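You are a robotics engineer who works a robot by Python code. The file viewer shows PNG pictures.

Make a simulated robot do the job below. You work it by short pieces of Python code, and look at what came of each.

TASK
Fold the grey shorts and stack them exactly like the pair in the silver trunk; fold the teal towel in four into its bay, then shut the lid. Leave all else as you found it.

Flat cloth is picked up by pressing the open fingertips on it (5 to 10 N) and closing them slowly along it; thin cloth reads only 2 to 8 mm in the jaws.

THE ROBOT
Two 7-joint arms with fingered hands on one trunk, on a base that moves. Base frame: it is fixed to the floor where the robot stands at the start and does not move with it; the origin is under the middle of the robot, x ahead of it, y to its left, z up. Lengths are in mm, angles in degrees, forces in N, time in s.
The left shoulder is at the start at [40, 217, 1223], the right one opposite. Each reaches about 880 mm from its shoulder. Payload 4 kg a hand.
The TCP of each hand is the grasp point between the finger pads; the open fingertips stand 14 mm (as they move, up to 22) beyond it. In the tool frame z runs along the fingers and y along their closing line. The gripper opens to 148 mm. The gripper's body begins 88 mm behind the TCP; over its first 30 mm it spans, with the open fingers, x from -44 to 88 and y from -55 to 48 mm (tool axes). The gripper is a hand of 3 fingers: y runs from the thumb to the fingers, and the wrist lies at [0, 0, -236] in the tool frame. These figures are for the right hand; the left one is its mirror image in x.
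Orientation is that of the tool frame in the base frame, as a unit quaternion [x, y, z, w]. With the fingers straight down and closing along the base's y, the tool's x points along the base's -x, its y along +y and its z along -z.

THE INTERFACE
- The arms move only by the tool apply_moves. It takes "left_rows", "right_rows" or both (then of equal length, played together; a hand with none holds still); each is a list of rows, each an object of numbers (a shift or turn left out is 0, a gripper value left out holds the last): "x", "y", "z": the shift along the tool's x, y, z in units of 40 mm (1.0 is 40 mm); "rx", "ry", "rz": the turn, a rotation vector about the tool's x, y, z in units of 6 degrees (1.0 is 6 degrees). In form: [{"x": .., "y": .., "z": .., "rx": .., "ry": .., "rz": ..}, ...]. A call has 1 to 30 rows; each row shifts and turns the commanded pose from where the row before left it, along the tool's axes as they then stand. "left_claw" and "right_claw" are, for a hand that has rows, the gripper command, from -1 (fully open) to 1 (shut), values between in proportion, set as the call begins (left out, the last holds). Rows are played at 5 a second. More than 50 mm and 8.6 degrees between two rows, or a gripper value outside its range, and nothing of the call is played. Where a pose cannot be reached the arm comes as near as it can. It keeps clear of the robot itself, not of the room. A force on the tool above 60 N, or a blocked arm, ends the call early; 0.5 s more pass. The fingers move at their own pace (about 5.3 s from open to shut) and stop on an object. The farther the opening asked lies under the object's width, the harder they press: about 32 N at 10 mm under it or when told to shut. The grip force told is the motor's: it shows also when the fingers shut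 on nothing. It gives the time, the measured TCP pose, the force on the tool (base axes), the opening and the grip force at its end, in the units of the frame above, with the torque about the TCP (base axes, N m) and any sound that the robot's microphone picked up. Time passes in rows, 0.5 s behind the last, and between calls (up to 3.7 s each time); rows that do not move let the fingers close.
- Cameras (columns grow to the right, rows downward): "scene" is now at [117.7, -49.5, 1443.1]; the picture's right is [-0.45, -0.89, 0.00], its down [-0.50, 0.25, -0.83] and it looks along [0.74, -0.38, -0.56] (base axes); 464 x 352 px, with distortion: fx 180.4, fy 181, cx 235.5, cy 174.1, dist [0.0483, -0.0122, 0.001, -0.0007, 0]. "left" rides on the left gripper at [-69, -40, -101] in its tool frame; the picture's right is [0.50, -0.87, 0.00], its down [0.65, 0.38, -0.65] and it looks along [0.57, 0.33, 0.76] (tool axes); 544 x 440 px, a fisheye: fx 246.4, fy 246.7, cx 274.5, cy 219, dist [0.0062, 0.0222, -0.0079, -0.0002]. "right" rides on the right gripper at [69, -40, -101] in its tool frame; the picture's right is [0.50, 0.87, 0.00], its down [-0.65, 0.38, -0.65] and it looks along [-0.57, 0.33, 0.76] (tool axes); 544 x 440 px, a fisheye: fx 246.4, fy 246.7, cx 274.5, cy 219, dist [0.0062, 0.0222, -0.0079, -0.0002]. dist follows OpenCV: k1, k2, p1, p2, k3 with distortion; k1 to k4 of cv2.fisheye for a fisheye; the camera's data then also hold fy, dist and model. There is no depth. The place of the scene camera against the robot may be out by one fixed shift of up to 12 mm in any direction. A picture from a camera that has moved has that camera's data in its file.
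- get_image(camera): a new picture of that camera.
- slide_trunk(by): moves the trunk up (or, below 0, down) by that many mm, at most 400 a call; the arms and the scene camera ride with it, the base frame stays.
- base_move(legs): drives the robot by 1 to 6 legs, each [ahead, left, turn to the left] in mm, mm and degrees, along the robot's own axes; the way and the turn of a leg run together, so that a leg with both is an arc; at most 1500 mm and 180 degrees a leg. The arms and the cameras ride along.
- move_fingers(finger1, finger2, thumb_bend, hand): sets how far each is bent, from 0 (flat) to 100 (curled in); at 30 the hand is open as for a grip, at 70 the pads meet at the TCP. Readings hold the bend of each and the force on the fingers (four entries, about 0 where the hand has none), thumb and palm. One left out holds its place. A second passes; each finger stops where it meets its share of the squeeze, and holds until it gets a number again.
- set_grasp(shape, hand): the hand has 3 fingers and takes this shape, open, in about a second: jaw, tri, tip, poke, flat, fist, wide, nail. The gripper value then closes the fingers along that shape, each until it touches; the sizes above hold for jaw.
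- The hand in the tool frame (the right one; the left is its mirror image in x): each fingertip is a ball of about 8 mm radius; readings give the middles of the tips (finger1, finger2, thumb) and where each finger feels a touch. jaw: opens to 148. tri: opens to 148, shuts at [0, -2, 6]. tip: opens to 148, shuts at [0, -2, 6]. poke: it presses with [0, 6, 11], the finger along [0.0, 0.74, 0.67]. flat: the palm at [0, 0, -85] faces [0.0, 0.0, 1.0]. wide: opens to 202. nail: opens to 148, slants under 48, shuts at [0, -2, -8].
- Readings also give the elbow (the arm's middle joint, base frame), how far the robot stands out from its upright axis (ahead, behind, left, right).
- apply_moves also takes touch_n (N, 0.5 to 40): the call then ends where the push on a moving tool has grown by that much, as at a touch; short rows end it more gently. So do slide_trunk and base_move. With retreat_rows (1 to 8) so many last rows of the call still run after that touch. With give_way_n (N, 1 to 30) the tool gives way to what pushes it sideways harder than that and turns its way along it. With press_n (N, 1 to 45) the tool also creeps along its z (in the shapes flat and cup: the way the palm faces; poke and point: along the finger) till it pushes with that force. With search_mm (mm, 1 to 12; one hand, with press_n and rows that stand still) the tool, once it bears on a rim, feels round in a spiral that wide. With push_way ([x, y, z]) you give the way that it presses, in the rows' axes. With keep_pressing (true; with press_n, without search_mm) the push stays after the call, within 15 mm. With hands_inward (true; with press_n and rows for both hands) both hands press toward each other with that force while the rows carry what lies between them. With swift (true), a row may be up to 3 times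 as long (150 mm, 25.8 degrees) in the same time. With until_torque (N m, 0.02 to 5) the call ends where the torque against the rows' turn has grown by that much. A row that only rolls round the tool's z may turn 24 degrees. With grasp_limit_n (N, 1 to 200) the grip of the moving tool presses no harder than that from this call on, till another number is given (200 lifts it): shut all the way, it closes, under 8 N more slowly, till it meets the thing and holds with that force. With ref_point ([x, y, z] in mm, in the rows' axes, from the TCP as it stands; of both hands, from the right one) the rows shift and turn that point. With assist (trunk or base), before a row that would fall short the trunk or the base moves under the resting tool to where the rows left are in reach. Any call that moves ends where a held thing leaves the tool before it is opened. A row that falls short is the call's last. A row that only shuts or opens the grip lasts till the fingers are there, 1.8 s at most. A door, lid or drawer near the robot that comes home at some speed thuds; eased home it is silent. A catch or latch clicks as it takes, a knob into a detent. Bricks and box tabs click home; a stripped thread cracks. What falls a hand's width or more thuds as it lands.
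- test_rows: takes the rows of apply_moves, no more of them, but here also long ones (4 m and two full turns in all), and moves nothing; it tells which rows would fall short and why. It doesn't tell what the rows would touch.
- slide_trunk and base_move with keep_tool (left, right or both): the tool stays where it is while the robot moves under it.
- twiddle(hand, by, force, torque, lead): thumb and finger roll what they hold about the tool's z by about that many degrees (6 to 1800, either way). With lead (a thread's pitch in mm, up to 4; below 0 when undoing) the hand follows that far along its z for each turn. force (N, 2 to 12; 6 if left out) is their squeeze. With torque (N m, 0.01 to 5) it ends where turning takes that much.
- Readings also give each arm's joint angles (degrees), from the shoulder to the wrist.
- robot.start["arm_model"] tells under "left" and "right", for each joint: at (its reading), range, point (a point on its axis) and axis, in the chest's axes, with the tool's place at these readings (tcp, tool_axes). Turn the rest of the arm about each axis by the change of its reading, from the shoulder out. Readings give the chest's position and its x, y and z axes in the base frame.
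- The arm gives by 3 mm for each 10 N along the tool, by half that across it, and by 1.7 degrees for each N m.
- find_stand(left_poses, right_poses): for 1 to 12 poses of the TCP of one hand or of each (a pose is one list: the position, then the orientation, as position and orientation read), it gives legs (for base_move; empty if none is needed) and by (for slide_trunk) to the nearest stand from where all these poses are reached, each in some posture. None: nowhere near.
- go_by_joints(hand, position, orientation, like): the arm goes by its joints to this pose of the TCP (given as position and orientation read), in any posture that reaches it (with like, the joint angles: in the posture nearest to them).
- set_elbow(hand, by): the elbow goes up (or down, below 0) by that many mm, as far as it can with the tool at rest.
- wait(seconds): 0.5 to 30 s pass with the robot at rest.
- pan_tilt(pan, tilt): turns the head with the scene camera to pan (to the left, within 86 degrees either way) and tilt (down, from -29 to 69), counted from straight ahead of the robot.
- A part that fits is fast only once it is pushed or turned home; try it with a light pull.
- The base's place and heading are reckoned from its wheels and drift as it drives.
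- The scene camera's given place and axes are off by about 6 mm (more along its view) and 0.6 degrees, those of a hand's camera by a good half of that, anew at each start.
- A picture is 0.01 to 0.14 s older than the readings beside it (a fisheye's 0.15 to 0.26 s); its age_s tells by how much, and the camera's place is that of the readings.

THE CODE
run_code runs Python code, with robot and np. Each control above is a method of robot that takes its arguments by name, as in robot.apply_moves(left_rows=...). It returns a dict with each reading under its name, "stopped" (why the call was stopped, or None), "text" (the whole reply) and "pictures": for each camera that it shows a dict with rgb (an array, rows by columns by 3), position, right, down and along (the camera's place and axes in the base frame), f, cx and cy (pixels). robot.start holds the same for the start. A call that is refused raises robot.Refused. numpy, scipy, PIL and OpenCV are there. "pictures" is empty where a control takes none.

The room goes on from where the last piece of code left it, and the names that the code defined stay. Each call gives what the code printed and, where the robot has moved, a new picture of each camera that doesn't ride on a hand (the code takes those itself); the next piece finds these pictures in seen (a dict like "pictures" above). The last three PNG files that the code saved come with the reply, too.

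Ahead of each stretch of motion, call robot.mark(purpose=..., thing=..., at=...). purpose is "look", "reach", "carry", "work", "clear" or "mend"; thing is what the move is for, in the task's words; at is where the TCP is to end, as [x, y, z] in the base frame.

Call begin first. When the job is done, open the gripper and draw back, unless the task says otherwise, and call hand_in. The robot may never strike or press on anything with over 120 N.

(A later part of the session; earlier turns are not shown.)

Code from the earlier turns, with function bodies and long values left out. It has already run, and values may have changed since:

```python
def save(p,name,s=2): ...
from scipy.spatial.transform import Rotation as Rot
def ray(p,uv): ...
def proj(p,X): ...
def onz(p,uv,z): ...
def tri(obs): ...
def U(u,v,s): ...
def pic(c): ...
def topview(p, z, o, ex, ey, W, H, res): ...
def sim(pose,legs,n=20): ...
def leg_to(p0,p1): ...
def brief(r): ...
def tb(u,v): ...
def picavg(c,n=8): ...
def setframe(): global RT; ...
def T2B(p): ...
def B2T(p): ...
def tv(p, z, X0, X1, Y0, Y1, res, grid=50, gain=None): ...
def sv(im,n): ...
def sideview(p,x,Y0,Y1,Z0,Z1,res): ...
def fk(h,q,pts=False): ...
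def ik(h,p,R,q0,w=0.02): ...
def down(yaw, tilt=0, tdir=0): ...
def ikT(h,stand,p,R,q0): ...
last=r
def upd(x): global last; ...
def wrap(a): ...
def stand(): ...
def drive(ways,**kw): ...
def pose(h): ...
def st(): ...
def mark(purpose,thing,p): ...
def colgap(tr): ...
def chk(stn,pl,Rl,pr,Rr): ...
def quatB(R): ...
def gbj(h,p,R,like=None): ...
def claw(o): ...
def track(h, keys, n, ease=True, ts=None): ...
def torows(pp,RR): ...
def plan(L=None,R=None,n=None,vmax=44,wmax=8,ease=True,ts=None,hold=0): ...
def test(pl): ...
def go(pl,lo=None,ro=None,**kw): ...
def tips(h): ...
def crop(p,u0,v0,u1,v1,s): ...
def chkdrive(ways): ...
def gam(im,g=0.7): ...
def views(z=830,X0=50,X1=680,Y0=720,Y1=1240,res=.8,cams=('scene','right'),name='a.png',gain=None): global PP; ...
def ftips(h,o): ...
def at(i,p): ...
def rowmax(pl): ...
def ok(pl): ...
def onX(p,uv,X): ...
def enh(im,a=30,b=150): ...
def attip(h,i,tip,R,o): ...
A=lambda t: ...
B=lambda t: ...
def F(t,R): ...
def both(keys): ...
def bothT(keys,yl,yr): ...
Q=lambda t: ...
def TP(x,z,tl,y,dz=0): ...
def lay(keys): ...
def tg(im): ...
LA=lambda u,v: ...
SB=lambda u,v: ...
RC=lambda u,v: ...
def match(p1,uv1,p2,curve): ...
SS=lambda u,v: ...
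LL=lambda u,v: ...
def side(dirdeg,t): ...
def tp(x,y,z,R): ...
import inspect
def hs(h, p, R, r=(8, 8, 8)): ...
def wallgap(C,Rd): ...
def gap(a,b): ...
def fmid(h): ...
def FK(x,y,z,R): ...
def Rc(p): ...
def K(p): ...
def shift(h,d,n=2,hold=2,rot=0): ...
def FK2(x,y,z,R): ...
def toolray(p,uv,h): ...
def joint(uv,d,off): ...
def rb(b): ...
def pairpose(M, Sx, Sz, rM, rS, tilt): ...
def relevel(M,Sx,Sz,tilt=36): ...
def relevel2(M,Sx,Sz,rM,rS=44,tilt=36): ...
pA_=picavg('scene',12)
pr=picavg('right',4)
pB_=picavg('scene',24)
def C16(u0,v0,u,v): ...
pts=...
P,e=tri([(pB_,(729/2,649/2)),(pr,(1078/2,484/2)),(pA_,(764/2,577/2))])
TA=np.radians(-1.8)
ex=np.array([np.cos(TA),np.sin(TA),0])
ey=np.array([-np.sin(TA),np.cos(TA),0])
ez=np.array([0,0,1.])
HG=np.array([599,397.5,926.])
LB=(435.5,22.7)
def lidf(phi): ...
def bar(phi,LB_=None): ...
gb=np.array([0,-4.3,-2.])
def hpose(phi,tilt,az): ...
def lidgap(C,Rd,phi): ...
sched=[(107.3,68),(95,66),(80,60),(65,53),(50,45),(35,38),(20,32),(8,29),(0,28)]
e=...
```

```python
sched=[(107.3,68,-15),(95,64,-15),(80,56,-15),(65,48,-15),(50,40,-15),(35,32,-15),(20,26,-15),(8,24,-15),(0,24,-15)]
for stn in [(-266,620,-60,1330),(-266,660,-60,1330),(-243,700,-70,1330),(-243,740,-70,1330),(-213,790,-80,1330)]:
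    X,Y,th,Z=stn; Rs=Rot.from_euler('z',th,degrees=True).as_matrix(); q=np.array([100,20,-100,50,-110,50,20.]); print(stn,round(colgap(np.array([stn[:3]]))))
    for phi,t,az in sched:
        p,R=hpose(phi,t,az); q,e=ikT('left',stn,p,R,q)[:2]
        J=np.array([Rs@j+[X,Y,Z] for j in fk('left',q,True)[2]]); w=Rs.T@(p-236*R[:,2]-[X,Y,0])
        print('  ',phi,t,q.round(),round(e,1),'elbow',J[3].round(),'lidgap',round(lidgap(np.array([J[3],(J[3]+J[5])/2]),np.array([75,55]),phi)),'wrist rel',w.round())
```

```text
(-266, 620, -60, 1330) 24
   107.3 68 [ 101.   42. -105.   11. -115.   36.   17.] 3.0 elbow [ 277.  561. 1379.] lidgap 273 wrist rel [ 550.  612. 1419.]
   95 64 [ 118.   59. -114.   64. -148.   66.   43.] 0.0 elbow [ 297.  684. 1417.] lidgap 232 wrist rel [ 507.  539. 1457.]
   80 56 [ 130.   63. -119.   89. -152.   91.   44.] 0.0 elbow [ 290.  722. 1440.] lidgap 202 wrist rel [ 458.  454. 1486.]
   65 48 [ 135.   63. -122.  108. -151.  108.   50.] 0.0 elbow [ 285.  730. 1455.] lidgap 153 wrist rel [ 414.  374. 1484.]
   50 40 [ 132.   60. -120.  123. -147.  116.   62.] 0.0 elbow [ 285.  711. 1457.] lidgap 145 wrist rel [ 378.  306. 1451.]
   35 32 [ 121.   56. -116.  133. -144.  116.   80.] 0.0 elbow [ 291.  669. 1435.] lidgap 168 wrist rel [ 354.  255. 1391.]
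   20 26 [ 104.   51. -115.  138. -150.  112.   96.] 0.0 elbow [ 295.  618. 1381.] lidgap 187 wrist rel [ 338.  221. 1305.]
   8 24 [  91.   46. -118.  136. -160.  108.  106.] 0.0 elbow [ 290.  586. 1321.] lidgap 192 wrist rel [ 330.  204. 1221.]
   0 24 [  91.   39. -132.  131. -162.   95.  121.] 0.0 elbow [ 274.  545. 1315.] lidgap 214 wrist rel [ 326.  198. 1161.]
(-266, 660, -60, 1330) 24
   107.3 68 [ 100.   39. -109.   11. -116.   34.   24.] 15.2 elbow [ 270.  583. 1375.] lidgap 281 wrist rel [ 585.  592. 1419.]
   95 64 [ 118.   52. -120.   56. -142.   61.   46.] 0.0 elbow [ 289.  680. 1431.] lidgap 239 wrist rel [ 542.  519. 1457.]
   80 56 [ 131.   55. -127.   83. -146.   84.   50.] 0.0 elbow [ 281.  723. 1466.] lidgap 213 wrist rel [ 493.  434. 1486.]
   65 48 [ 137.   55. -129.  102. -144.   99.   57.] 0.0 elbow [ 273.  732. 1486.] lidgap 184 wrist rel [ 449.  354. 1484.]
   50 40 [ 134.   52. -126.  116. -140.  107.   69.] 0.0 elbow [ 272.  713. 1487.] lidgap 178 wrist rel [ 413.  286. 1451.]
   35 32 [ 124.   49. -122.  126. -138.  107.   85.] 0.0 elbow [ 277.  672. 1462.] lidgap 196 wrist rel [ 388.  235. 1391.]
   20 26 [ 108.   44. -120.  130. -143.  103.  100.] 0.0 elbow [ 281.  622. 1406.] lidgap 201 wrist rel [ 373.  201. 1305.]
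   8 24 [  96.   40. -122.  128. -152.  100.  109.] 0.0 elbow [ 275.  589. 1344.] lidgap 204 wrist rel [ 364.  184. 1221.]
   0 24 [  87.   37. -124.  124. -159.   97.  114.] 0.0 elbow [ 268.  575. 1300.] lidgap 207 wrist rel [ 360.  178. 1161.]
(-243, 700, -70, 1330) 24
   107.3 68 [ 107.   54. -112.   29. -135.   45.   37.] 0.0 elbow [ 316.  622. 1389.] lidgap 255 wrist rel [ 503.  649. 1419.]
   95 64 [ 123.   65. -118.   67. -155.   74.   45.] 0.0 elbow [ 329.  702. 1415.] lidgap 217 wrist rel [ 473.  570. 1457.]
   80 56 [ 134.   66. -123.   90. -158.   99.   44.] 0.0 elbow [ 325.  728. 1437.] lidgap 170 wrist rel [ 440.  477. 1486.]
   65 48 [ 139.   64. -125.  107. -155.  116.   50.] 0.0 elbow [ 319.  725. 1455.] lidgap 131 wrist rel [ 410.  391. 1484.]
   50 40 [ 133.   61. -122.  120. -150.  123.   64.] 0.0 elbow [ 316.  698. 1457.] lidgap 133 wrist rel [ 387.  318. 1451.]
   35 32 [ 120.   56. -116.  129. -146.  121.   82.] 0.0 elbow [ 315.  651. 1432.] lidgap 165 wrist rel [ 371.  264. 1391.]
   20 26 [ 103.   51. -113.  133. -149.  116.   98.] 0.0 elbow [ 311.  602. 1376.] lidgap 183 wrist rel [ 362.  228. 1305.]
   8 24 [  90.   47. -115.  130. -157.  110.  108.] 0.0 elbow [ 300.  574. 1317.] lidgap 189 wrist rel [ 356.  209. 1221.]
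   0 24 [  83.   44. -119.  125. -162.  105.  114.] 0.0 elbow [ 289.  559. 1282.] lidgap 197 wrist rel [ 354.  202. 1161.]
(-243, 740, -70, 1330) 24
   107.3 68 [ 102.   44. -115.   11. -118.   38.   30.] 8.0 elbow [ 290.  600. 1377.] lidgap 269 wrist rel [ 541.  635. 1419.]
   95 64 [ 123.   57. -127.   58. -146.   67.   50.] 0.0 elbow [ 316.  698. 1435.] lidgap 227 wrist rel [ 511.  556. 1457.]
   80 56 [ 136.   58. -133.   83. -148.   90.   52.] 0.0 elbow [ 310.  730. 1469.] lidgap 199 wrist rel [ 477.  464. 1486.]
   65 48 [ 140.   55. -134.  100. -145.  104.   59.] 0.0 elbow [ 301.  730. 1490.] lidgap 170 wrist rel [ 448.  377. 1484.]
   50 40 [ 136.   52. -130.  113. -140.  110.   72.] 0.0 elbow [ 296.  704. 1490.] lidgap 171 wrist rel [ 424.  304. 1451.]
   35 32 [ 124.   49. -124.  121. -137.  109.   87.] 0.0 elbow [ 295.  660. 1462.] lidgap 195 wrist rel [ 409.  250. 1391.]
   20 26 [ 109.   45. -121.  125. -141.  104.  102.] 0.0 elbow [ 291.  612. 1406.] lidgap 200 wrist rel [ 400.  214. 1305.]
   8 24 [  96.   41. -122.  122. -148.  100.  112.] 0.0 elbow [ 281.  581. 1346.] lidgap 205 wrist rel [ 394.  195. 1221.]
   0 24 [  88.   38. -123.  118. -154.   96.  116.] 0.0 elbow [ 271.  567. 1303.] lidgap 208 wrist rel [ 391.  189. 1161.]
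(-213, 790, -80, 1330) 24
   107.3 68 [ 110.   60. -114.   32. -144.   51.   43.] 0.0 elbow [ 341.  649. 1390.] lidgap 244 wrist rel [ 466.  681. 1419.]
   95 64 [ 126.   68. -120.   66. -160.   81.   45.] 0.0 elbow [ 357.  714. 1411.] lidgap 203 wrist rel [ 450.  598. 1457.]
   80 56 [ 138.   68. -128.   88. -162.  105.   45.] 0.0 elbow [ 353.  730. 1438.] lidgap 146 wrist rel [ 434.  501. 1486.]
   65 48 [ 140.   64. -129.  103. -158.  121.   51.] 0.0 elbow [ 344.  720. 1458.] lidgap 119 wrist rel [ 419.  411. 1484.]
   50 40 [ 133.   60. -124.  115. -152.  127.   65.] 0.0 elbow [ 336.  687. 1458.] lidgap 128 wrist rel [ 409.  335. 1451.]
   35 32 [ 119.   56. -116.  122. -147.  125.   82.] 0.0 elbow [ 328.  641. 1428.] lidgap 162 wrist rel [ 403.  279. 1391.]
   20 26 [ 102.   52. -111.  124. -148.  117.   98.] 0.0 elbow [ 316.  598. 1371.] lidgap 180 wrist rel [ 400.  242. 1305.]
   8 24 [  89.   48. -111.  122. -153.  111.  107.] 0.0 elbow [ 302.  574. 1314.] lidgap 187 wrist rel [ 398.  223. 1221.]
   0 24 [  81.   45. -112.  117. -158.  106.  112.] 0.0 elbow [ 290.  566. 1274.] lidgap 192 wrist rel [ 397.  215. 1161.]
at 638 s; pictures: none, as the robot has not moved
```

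```python
W=[(-296,540,-22),(-288,635,-52),(-246,684,-70)]
print(chkdrive(W)); 
tr=sim(tuple(stand()),[leg_to(a,b) for a,b in zip([tuple(stand())]+W[:-1],W)]); print([ (tuple(t.round()),round(colgap(t))) for t in tr[::max(1,len(tr)//14)]])
poses=[]
for phi,t,az in [sched[0],sched[2],sched[5],sched[6],sched[8]]:
    p,R=hpose(phi,t,az); poses.append(T2B(p).tolist()+Rot.from_matrix(RT@R).as_quat().tolist())
print(robot.find_stand(left_poses=poses)['text'])
```

```text
22.520297781337053
[((np.float64(-244.0), np.float64(460.0), np.float64(0.0)), 23), ((np.float64(-257.0), np.float64(475.0), np.float64(-4.0)), 27), ((np.float64(-268.0), np.float64(490.0), np.float64(-8.0)), 29), ((np.float64(-279.0), np.float64(506.0), np.float64(-13.0)), 31), ((np.float64(-288.0), np.float64(523.0), np.float64(-18.0)), 33), ((np.float64(-296.0), np.float64(540.0), np.float64(-22.0)), 36), ((np.float64(-298.0), np.float64(559.0), np.float64(-28.0)), 33), ((np.float64(-299.0), np.float64(578.0), np.float64(-34.0)), 32), ((np.float64(-297.0), np.float64(598.0), np.float64(-40.0)), 31), ((np.float64(-294.0), np.float64(617.0), np.float64(-46.0)), 32), ((np.float64(-288.0), np.float64(635.0), np.float64(-52.0)), 33), ((np.float64(-281.0), np.float64(646.0), np.float64(-56.0)), 31), ((np.float64(-273.0), np.float64(656.0), np.float64(-59.0)), 30), ((np.float64(-265.0), np.float64(666.0), np.float64(-63.0)), 28), ((np.float64(-256.0), np.float64(675.0), np.float64(-66.0)), 28), ((np.float64(-246.0), np.float64(684.0), np.float64(-70.0)), 27)]
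legs: [[450.0, -750.0, 0.0]]
by: 0.0
at 638 s; pictures: scene
```

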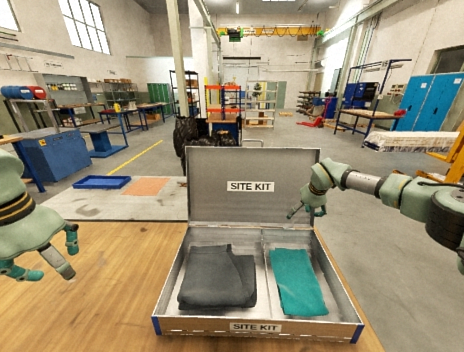

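```python
mark('reach','handle of the lid',bar(107.3))
x=drive(W); st(); print(colgap(np.array([stand()])))
x=upd(robot.pan_tilt(pan=52,tilt=25))
pC_=picavg('scene',16); save(pC_,'a.png',2)
pl_=picavg('left',4); save(pl_,'b.png',2)
```

```text
legs [[-67.0, 69.0, -22.0], [-51.0, 82.0, -30.0], [-23.0, 61.0, -18.0]] max X -244.0
t 642.6 stand [-245.9  677.2  -69.4] chest z 1323.1 sound None
left [ 236.2  434.9 1216.2] z [0.04, -0.13, -0.99] yaw 110 F [ 0.1 -0.7 -0.8] open 51.9 grip 0.0 q [137.0, 71.0, -120.0, 121.0, -111.0, 108.0, 12.0]
right [-261.1 -110.1 1118.7] z [0.13, -0.45, -0.88] yaw 105 F [-0.2 -1.   1.2] open 33.6 grip 0.1 q [98.0, 33.0, -106.0, 63.0, -116.0, 70.0, 21.0]
25.51443192075567
at 644 s; pictures: scene, a.png, b.png
```

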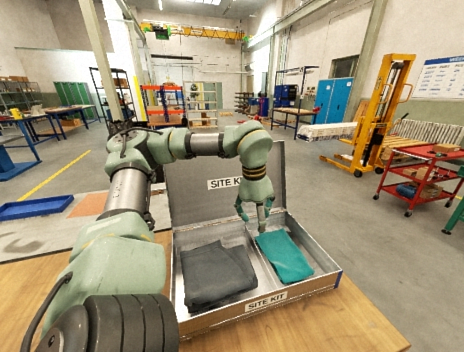

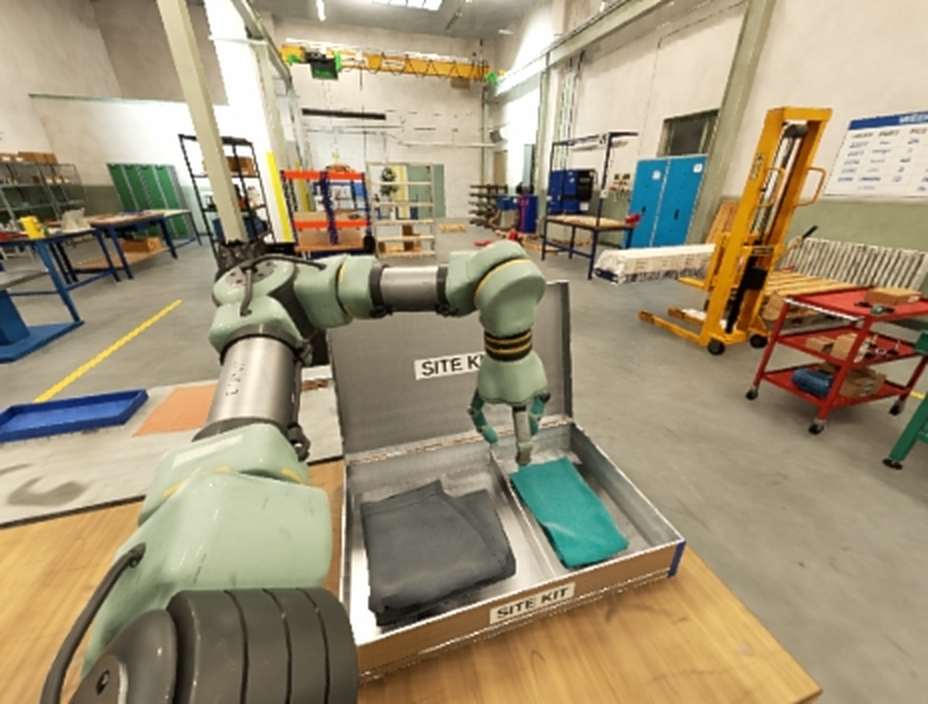

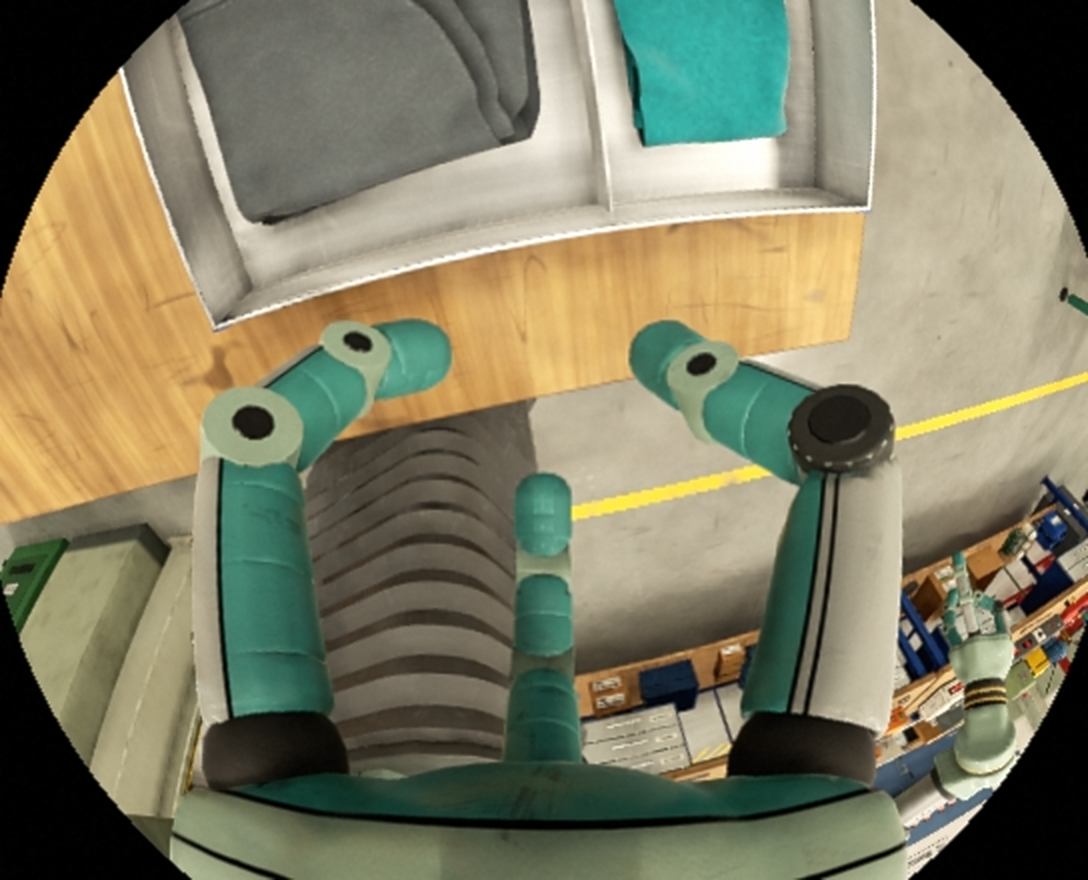

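```python
P,e=tri([(pC_,U(685,539,2)),(pl_,U(871,210,2))]); print('FR',B2T(P),e)
for z in (923,926,929):
    print(z,'FL',B2T(onz(pl_,U(216,330,2),z)),'FR',B2T(onz(pl_,U(871,210,2),z)),'| scene FR',B2T(onz(pC_,U(685,539,2),z)),'BR',B2T(onz(pC_,U(574,421,2),z)),'BL',B2T(onz(pC_,U(345,466,2),z)))
print('TR',B2T(onz(pC_,U(567,281,2),1308)))
a=tv(pC_,926,120,700,0,800,1.0); b=tv(pl_,926,120,700,0,800,1.0); sv(a,'a.png'); sv(b,'b.png')
```

```text
FR [201.   97.9 942.4] [0.1, 0.1]
923 FL [208.7 717.2 923. ] FR [195.4  80.5 923. ] | scene FR [211.6  81.6 923. ] BR [601.   80.8 923. ] BL [613.6 712.4 923. ]
926 FL [209.4 715.1 926. ] FR [196.2  83.1 926. ] | scene FR [210.   84.1 926. ] BR [597.5  83.4 926. ] BL [610.1 712.  926. ]
929 FL [210.2 713.  929. ] FR [197.1  85.8 929. ] | scene FR [208.3  86.7 929. ] BR [594.1  85.9 929. ] BL [606.6 711.6 929. ]
TR [ 708.5   86.7 1308. ]
at 644 s; pictures: a.png, b.png
```

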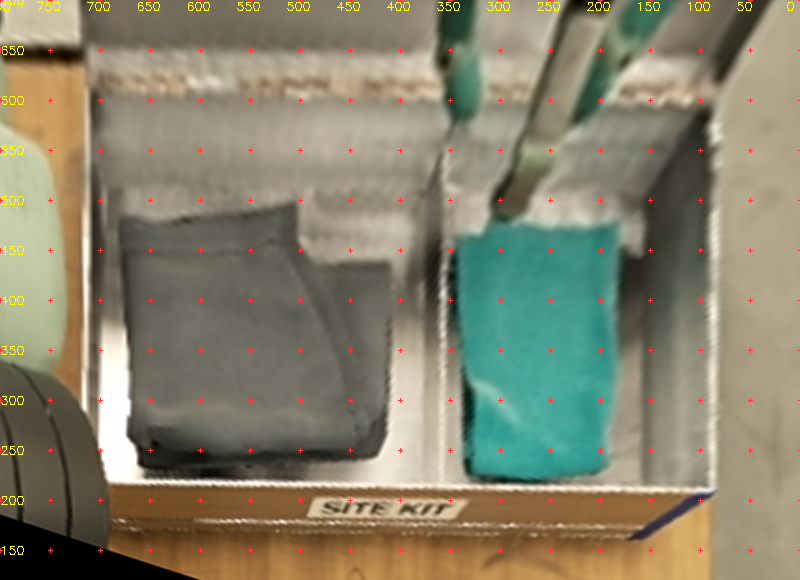

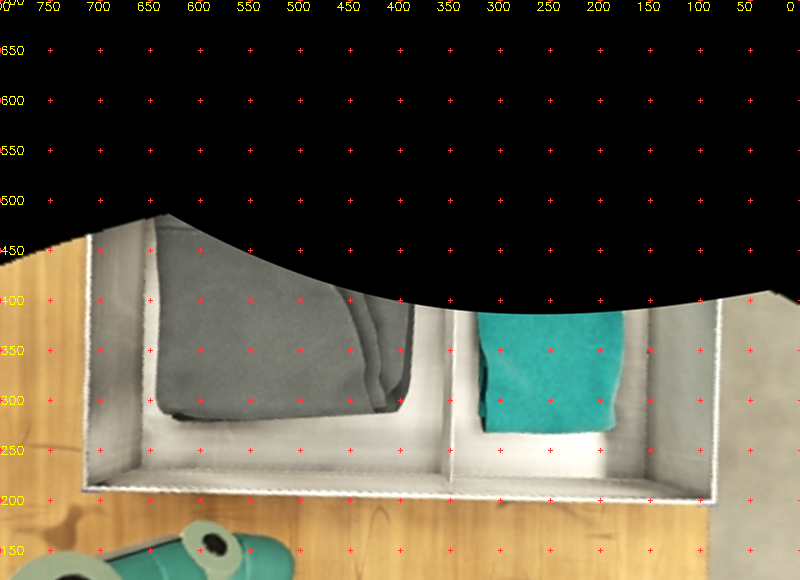

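```python
TA=np.radians(-1.2); ex=np.array([np.cos(TA),np.sin(TA),0]); ey=np.array([-np.sin(TA),np.cos(TA),0])
HG=np.array([602,391,926.])
sched=[(107.3,68,-12),(95,64,-13),(80,56,-14),(65,48,-15),(50,40,-15),(35,32,-15),(20,27,-15),(8,25,-15),(0,25,-15)]
def sch(phi):
    S_=np.array(sched)[::-1]; return np.interp(phi,S_[:,0],S_[:,1]),np.interp(phi,S_[:,0],S_[:,2])
pg,Rg=hpose(107.3,*sch(107.3)); pre=pg-Rg[:,2]*95+[0,0,8]
print(pg,pre)
def rowsfrom(h,keys):
    p0,R0=pose(h); P=np.array([p0]+[k[0] for k in keys]); Rs=np.array([R0]+[k[1] for k in keys]); return torows(P,Rs)
mid=((440,432,1335),down(140,38,-20))
keys_all=[mid,(pre,Rg),(pg,Rg)]+[hpose(ph,*sch(ph)) for ph in np.linspace(102,0,22)]
t=robot.test_rows(left_rows=rowsfrom('left',keys_all)); print(t['text'])
```

```text
[ 753.4  387.8 1330.3] [ 667.2  406.1 1373.9]
every row is in reach
left fingertips at the last pose, as now bent (base frame): [[983.0, -580.0, 932.0], [1012.0, -528.0, 932.0], [957.0, -531.0, 954.0]]
at 644 s; pictures: scene
```

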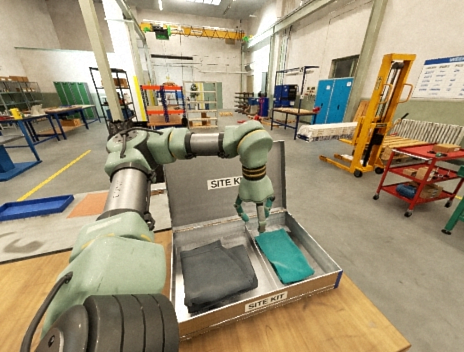

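```python
mark('reach','handle of the lid',pg)
k1=((575,418,1400),down(162,58,-14))
pl=plan(L=[mid,k1],wmax=7.5)
if ok(pl):
    x=go(pl,lo=40); st()
    h1=picavg('left',6); save(h1,'a.png',2)
    pC_=picavg('scene',8); save(pC_,'b.png',2)
    print(proj(h1,T2B(bar(107.3)))*2)
```

```text
rows {'left_rows': 12} {'left_rows': (np.float64(40.8), np.float64(7.5))} 
t 647.7 stand [-245.9  677.2  -69.4] chest z 1322.5 sound None
left [ 575.5  417.9 1399.9] z [0.82, -0.21, -0.53] yaw 158 F [-0.2 -0.4  0.8] open 39.7 grip 0.0 q [142.0, 68.0, -123.0, 85.0, -157.0, 99.0, 30.0]
right [-260.8 -109.9 1119. ] z [0.13, -0.45, -0.88] yaw 105 F [-0.1 -1.1  1.1] open 33.9 grip 0.0 q [98.0, 33.0, -106.0, 63.0, -116.0, 70.0, 21.0]
[592.2 162.7]
at 648 s; pictures: scene, a.png, b.png
```

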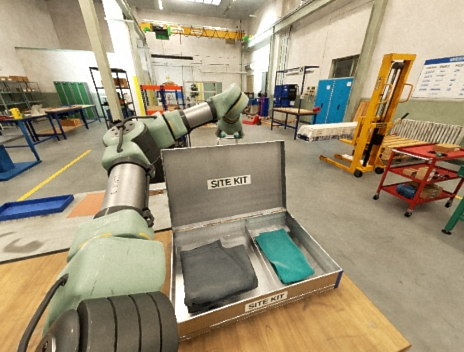

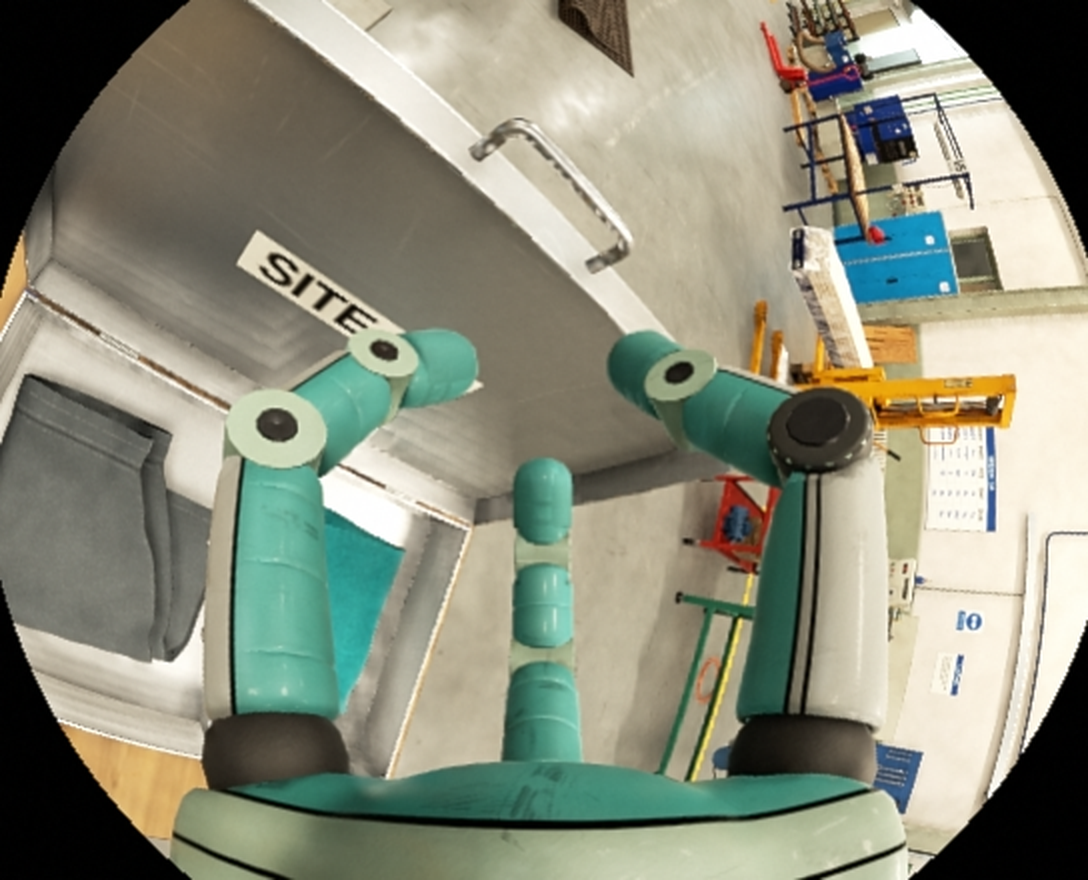

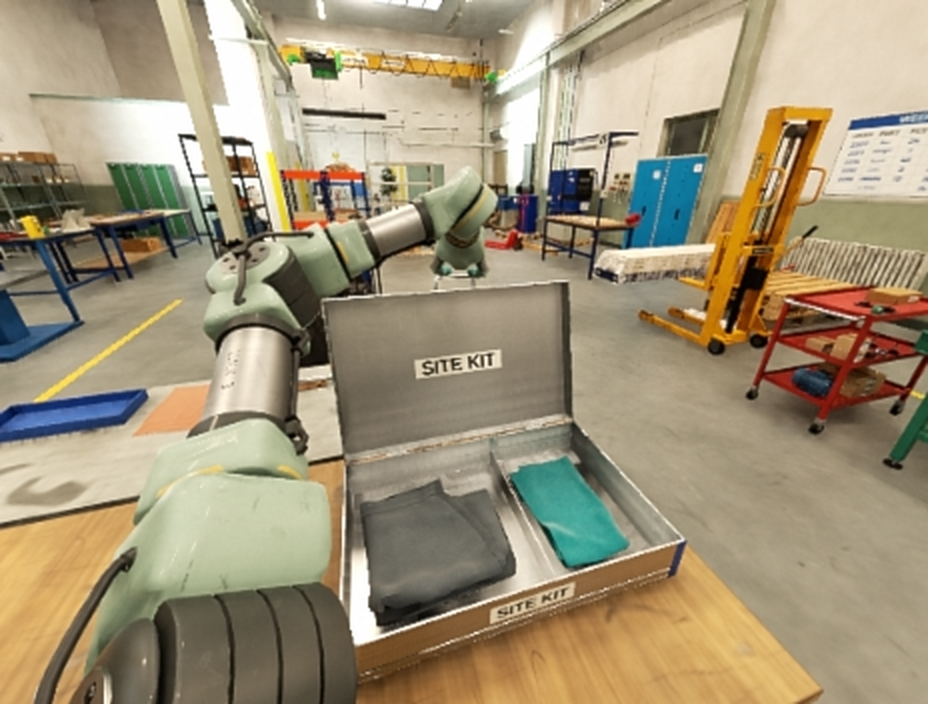

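```python
pre=np.array([663,406,1372.])
pl=plan(L=[(pre,Rg)],n=5)
if ok(pl):
    x=go(pl); st()
    h2=picavg('left',6); save(h2,'a.png',2)
    sv(crop(h1,225,45,335,150,9),'b.png')
    c=proj(h2,T2B(bar(107.3))); print(c); u0,v0=int(c[0])-95,int(c[1])-70
    sv(crop(h2,u0,v0,u0+160,v0+160,6),'c.png'); print(u0,v0)
```

```text
rows {'left_rows': 5} {'left_rows': (np.float64(23.4), np.float64(2.9))} 
t 649.3 stand [-245.9  677.2  -69.4] chest z 1322.5 sound None
left [ 662.2  406.4 1372. ] z [0.91, -0.19, -0.38] yaw 167 F [-0.6 -0.9  1.3] open 39.7 grip 0.0 q [127.0, 68.0, -119.0, 71.0, -161.0, 78.0, 45.0]
right [-260.7 -109.8 1119. ] z [0.13, -0.45, -0.88] yaw 105 F [-0.4 -0.9  0.9] open 33.9 grip 0.0 q [98.0, 33.0, -106.0, 64.0, -116.0, 70.0, 21.0]
[273.9 135. ]
178 64
at 649 s; pictures: scene, a.png, b.png, c.png
```

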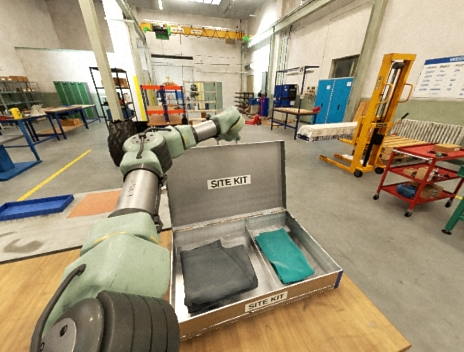

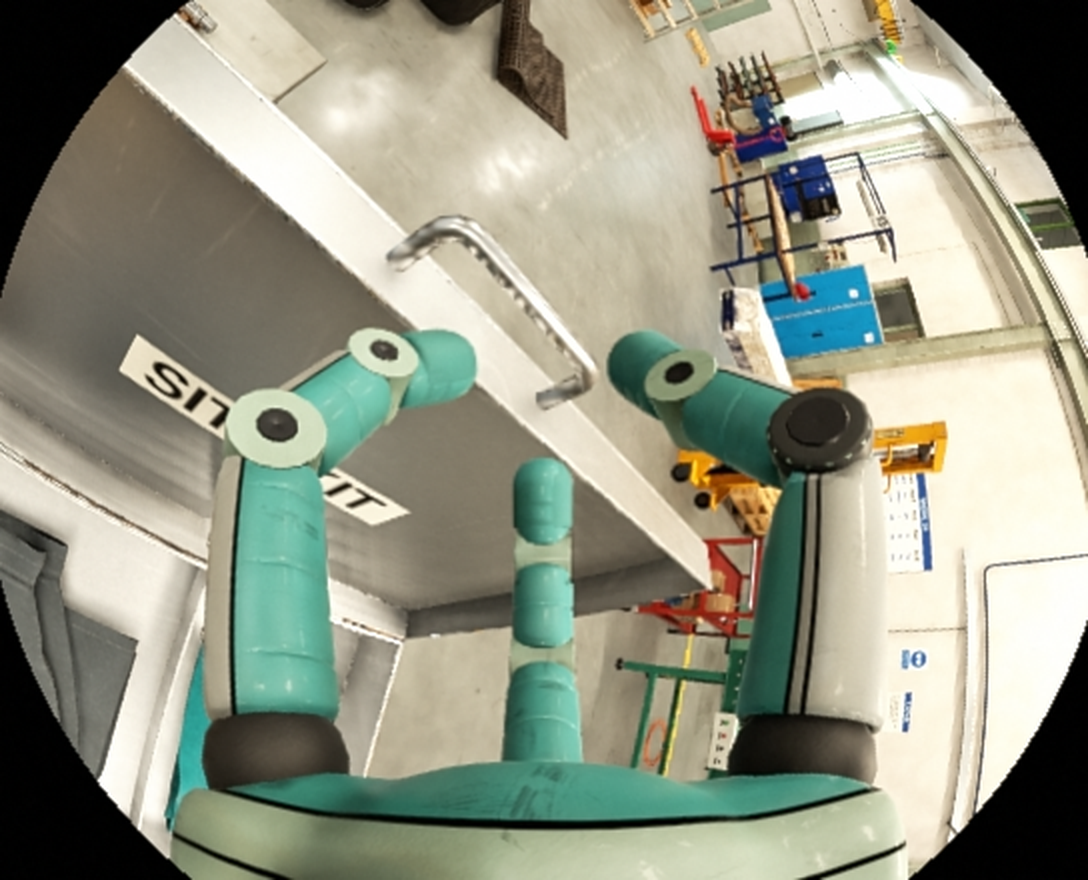

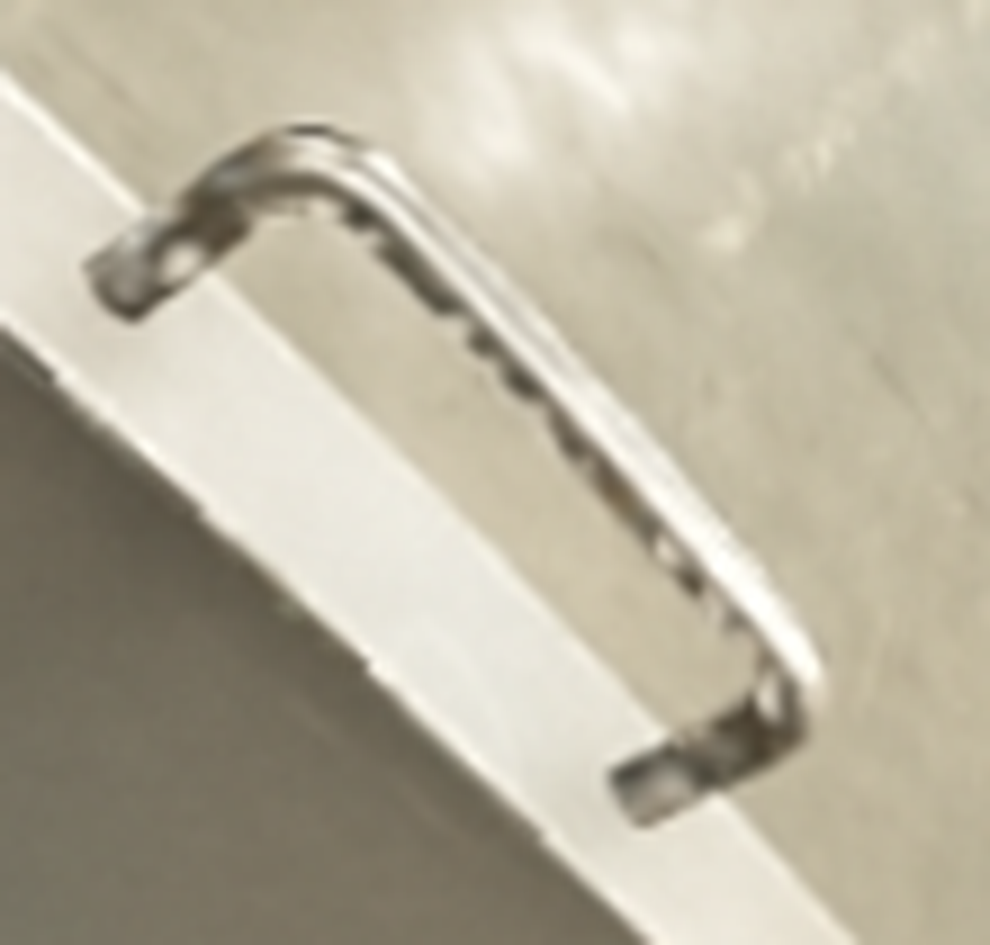

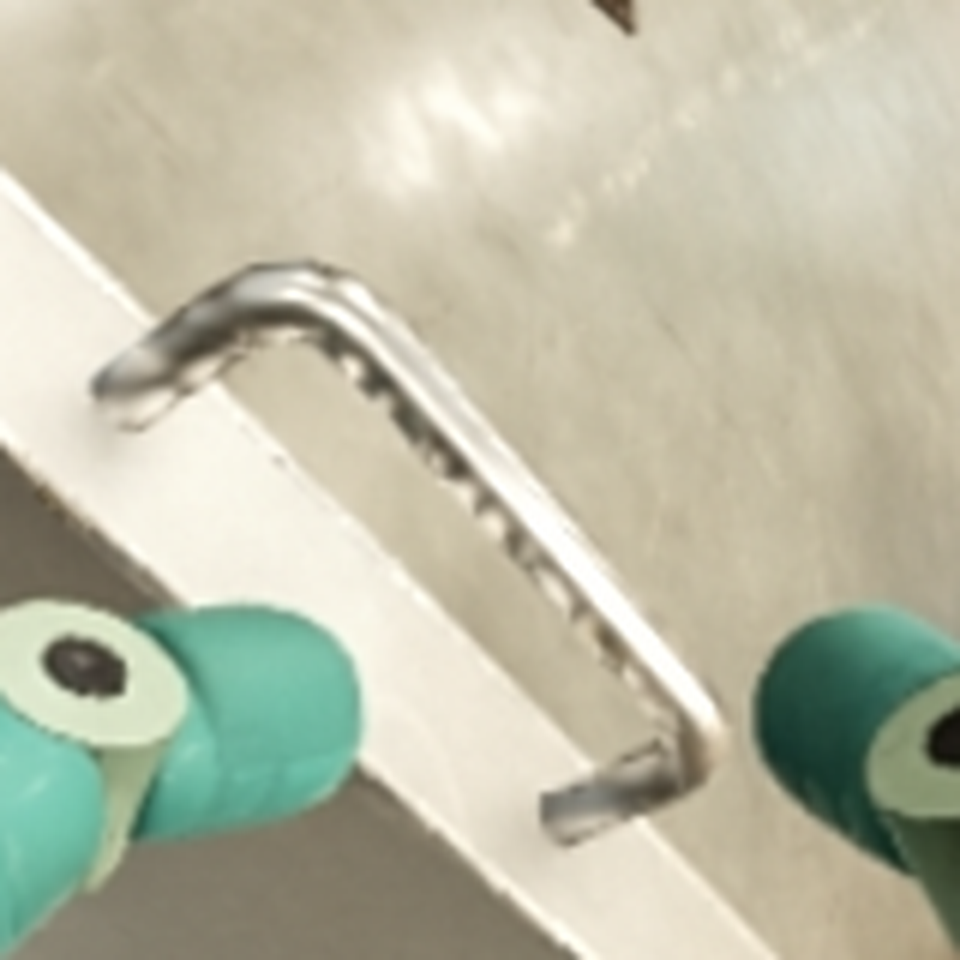

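```python
c1=lambda u,v:[225+(u+.5)/9-.5,45+(v+.5)/9-.5]
c2=lambda u,v:[178+(u+.5)/6-.5,64+(v+.5)/6-.5]
PL,e=tri([(h1,c1(108,292)),(h2,c2(112,403))]); print('post L',B2T(PL),e)
PR,e=tri([(h1,c1(628,800)),(h2,c2(555,818))]); print('post R',B2T(PR),e)
from scipy.optimize import least_squares
def fitline(obs,x0):
    def f(v):
        out=[]
        for p,uv in obs:
            c=B2T(p['position']); d=ray(p,uv)@RT; P0=np.array([v[0],390,v[1]]); n=np.cross(d,ey); n/=np.linalg.norm(n)
            out.append((P0-c)@n)
        return out
    r=least_squares(f,x0); return r.x.round(1),np.round(r.fun,1)
print('bar',fitline([(h1,c1(400,228)),(h1,c1(720,590)),(h2,c2(390,365)),(h2,c2(650,680))],[745,1338]))
print('rim',fitline([(h1,c1(0,322)),(h1,c1(640,940)),(h2,c2(0,442)),(h2,c2(580,955))],[720,1308]))
print('outer',fitline([(h1,c1(0,72)),(h1,c1(860,940)),(h2,c2(0,170)),(h2,c2(775,955))],[750,1300]))
print(B2T(h1['position']),B2T(h2['position']))
# hinge seen from the hand
print([B2T(onz(h2,U(*uv,2),926)).round(1) for uv in [(407,638),(0,440),(200,562)]],[B2T(onz(h1,U(*uv,2),926)).round(1) for uv in [(474,527),(28,288),(140,368)]])
P,e=tri([(h1,U(474,527,2)),(h2,U(407,638,2))]); print('BR',B2T(P),e)
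P,e=tri([(h2,U(711,590,2)),(pC_,U(567,281,2))]); print('TR',B2T(P),e)
```

```text
post L [ 731.8  436.  1295.3] [0.9, 0.9]
post R [ 726.   335.8 1300.1] [0.7, 0.7]
bar (array([ 724.6, 1339.4]), array([-0.3,  0.6, -1. ,  0.8]))
rim (array([ 705.6, 1304.8]), array([-0.6,  0.6,  0.1, -0.2]))
outer (array([ 738.4, 1304.2]), array([ 0.5, -0.5,  0.2, -0.3]))
[ 531.4  496.3 1491.7] [ 599.6  488.7 1448.3]
[array([598.9,  74.6, 926. ]), array([607.3, 587.5, 926. ]), array([597.1, 358.4, 926. ])] [array([594.3,  76.3, 926. ]), array([605.2, 708.3, 926. ]), array([592.5, 552.4, 926. ])]
BR [599.1  41.8 882.2] [1.6, 1.6]
TR [ 690.5   98.4 1314.2] [1.8, 1.8]
at 649 s; pictures: none, as the robot has not moved
```

```python
HG=np.array([602,389,923.]); LB=(430,22.0); PH0=105.0
print(bar(PH0))
sched=[(105,59,-12),(95,58,-13),(80,53,-14),(65,47,-15),(50,40,-15),(35,33,-15),(20,29,-15),(8,28,-15),(0,28,-15)]
def hR(tilt,az):
    z=down(0,tilt,az)[:,2]; y=np.cross(ey,z); y/=np.linalg.norm(y)
    if y[0]+y[2]>0: y=-y
    return np.c_[np.cross(y,z),y,z]
def hp(phi):
    R=hR(*sch(phi)); return bar(phi)-R@gb,R
pg,Rg=hp(PH0); print(pg,Rg.round(2))
near=pg-Rg[:,2]*32-Rg[:,1]*3
t=robot.test_rows(left_rows=rowsfrom('left',[(near,Rg),(pg,Rg)]+[hp(ph) for ph in np.linspace(101,0,25)])); print(t['text'][:300])
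if 'every row is in reach' in t['text']:
    pl=plan(L=[(near,Rg)],n=5)
    if ok(pl):
        x=go(pl,lo=34); st()
        h3=picavg('left',6); save(h3,'a.png',2)
        sv(crop(h3,180,90,340,250,6),'c.png')
        print((proj(h3,T2B(bar(PH0)))-[180,90]+.5)*6)
```

```text
[ 734.5  386.2 1332.7]
[ 733.9  385.9 1328. ] [[-0.2 -0.5  0.8]
 [-1.   0.  -0.2]
 [ 0.1 -0.8 -0.5]]
every row is in reach
left fingertips at the last pose, as now bent (base frame): [[983.0, -564.0, 926.0], [998.0, -519.0, 931.0], [955.0, -532.0, 948.0]]
rows {'left_rows': 5} {'left_rows': (np.float64(13.9), np.float64(2.7))} 
t 651.8 stand [-245.9  677.2  -69.4] chest z 1322.5 sound None
left [ 708.8  391.7 1347.9] z [0.84, -0.18, -0.51] yaw 179 F [-0.3 -0.6  0.9] open 33.9 grip 0.1 q [117.0, 58.0, -112.0, 42.0, -141.0, 66.0, 36.0]
right [-260.7 -109.7 1119. ] z [0.13, -0.45, -0.88] yaw 105 F [-0.2 -1.   0.8] open 32.5 grip 0.1 q [98.0, 33.0, -106.0, 64.0, -116.0, 70.0, 21.0]
[561.5 521.2]
at 652 s; pictures: scene, a.png, c.png
```

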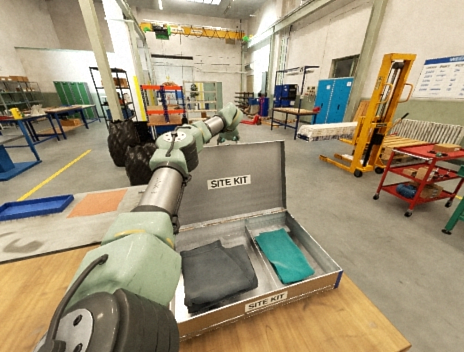

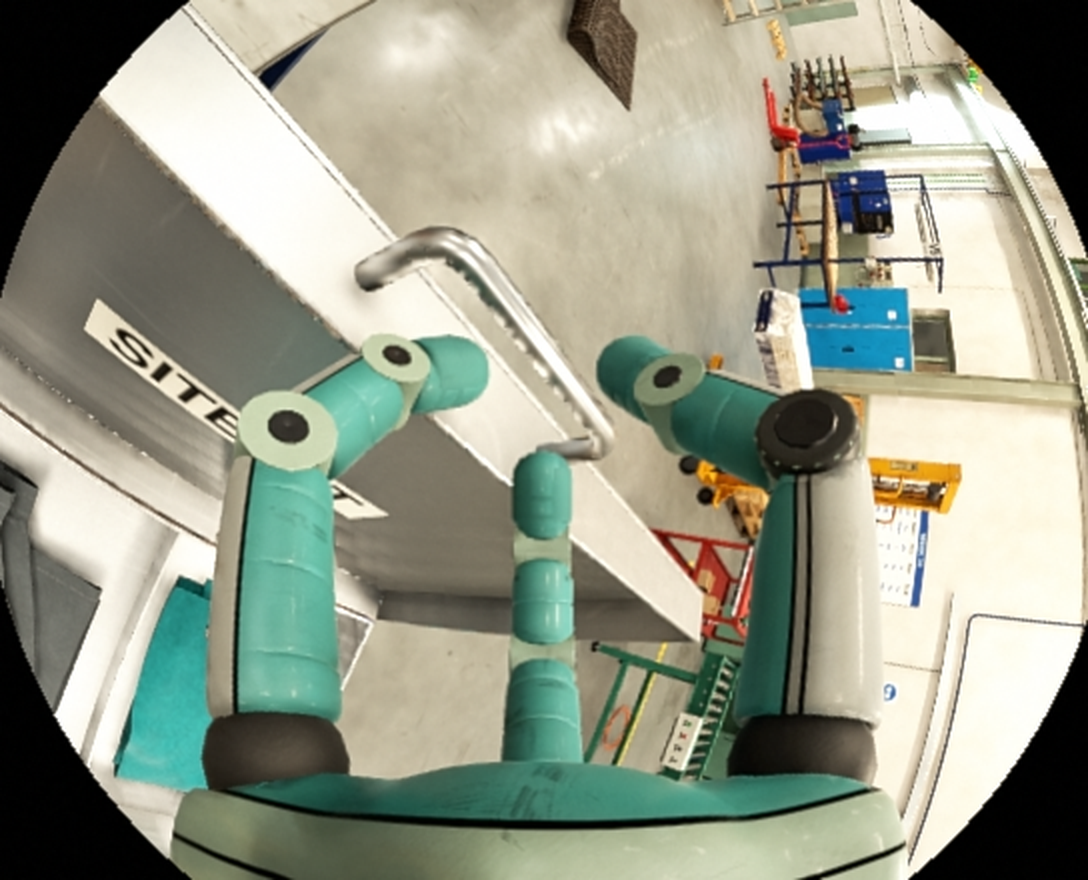

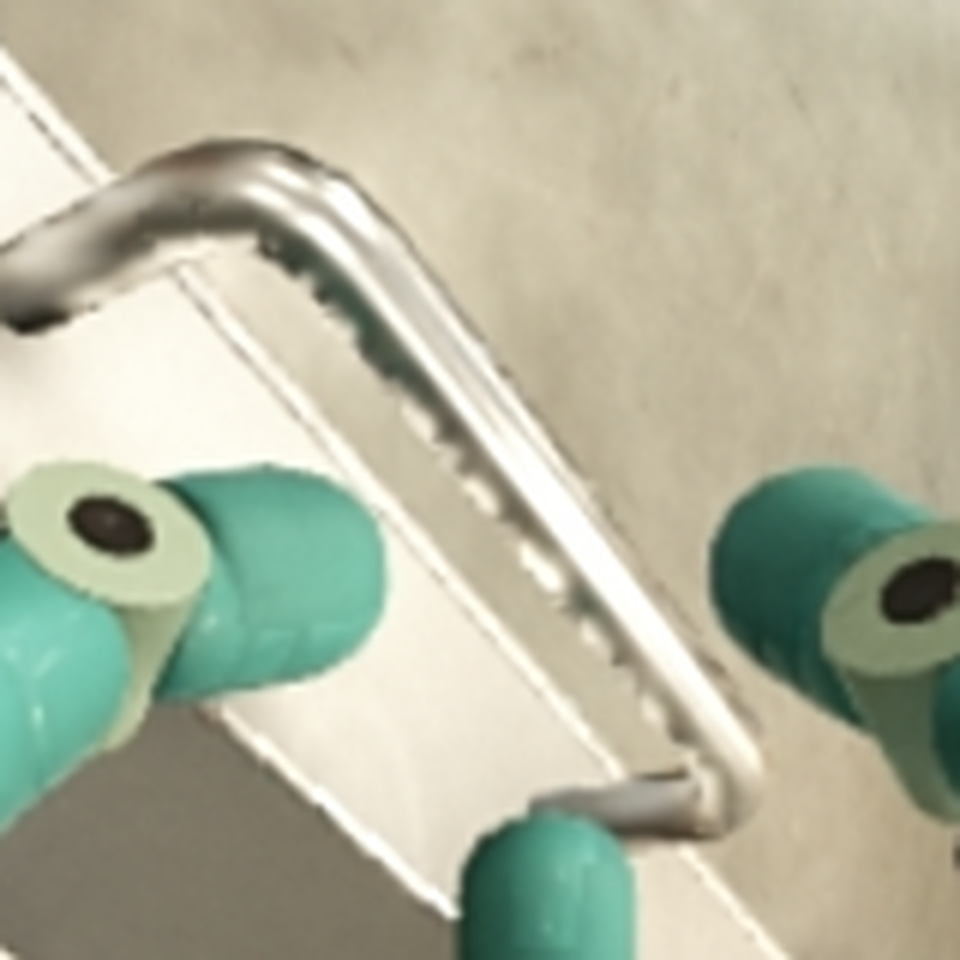

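```python
c3=lambda u,v:[180+(u+.5)/6-.5,90+(v+.5)/6-.5]
PL,e=tri([(h1,c1(108,292)),(h2,c2(112,403)),(h3,U(368,275,2))]); print('post L',B2T(PL),e)
bx,e=fitline([(h1,c1(400,228)),(h1,c1(720,590)),(h2,c2(390,365)),(h2,c2(650,680)),(h3,c3(395,320)),(h3,c3(665,670))],[745,1338]); print('bar',bx,e)
print('bar23',fitline([(h2,c2(390,365)),(h2,c2(650,680)),(h3,c3(395,320)),(h3,c3(665,670))],[745,1338]))
print('rim',fitline([(h1,c1(0,322)),(h1,c1(640,940)),(h2,c2(0,442)),(h2,c2(580,955)),(h3,U(105,97,2)),(h3,U(345,343,2)),(h3,U(698,640,2))],[720,1308]))
print('outer',fitline([(h1,c1(0,72)),(h1,c1(860,940)),(h2,c2(0,170)),(h2,c2(775,955)),(h3,c3(0,45)),(h3,c3(790,955))],[750,1300]))
P,e=tri([(h2,U(711,590,2)),(h3,U(699,641,2)),(pC_,U(567,281,2))]); print('TR',B2T(P),e)
p,R=pose('left'); print('bar in tool',R.T@(np.array([bx[0],386,bx[1]])-p))
```

```text
post L [ 727.6  436.9 1299.8] [1.2, 0.3, 1.1]
bar [ 734.4 1331.5] [-0.6  0.4 -0.8  1.2 -0.1 -0. ]
bar23 (array([ 735.2, 1330.6]), array([-0.9,  1. , -0.1,  0. ]))
rim (array([ 704.7, 1305.9]), array([-0.5,  0.7,  0.1, -0.2, -0.3,  1.3, -0.9]))
outer (array([ 745.1, 1297.8]), array([ 0.2, -0.7,  0.6,  0.1,  0.1, -0.3]))
TR [ 693.6   95.9 1313.6] [2.7, 2.4, 2.3]
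bar in tool [ 0.1  0.7 31. ]
at 652 s; pictures: none, as the robot has not moved
```

```python
p,R=pose('left')
pl=plan(L=[(p+R@[0,4.3,14],None),(p+R@[0,4.3,33.5],None)],n=6)
if ok(pl):
    x=go(pl,touch_n=5); st()
    h4=picavg('left',3); save(h4,'a.png',2)
    if not x.get('stopped'):
        mark('work','handle of the lid: grip it',pose('left')[0])
        x=go({'left_rows':[{}]*6},lo=0,grasp_limit_n=20); st(); print(last['left_bend'],last['left_fingertips'],last['left_finger forces'])
        h5=picavg('left',3); save(h5,'b.png',2)
```

```text
rows {'left_rows': 6} {'left_rows': (np.float64(7.0), np.float64(0.0))} 
t 654.0 stand [-245.9  677.2  -69.4] chest z 1322.7 sound None
left [ 736.1  384.5 1328. ] z [0.84, -0.18, -0.51] yaw 179 F [ 0.  -1.6  2.5] open 34.2 grip 0.1 q [107.0, 46.0, -102.0, 10.0, -127.0, 54.0, 19.0]
right [-260.7 -109.6 1119.1] z [0.13, -0.46, -0.88] yaw 105 F [-0.1 -1.3  0.9] open 33.9 grip 0.0 q [98.0, 33.0, -106.0, 64.0, -116.0, 70.0, 21.0]
t 657.0 stand [-245.9  677.2  -69.4] chest z 1322.7 sound None
left [ 737.9  384.4 1326.6] z [0.84, -0.18, -0.51] yaw 179 F [ 2.6 -2.5  1.1] open 3.5 grip 19.8 q [107.0, 46.0, -102.0, 10.0, -127.0, 54.0, 19.0]
right [-260.5 -110.2 1118.9] z [0.12, -0.45, -0.88] yaw 105 F [-0.1 -0.8  0.6] open 33.6 grip 0.0 q [98.0, 33.0, -106.0, 64.0, -116.0, 70.0, 21.0]
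[72.0, 71.0, 68.0] [[-5.3, 0.9, 4.1], [5.3, 1.8, 5.4], [0.9, -9.0, 5.1]] [0.1, 0.0, 0.0, 0.0, 16.8, 0.1]
at 657 s; pictures: scene, a.png, b.png
```

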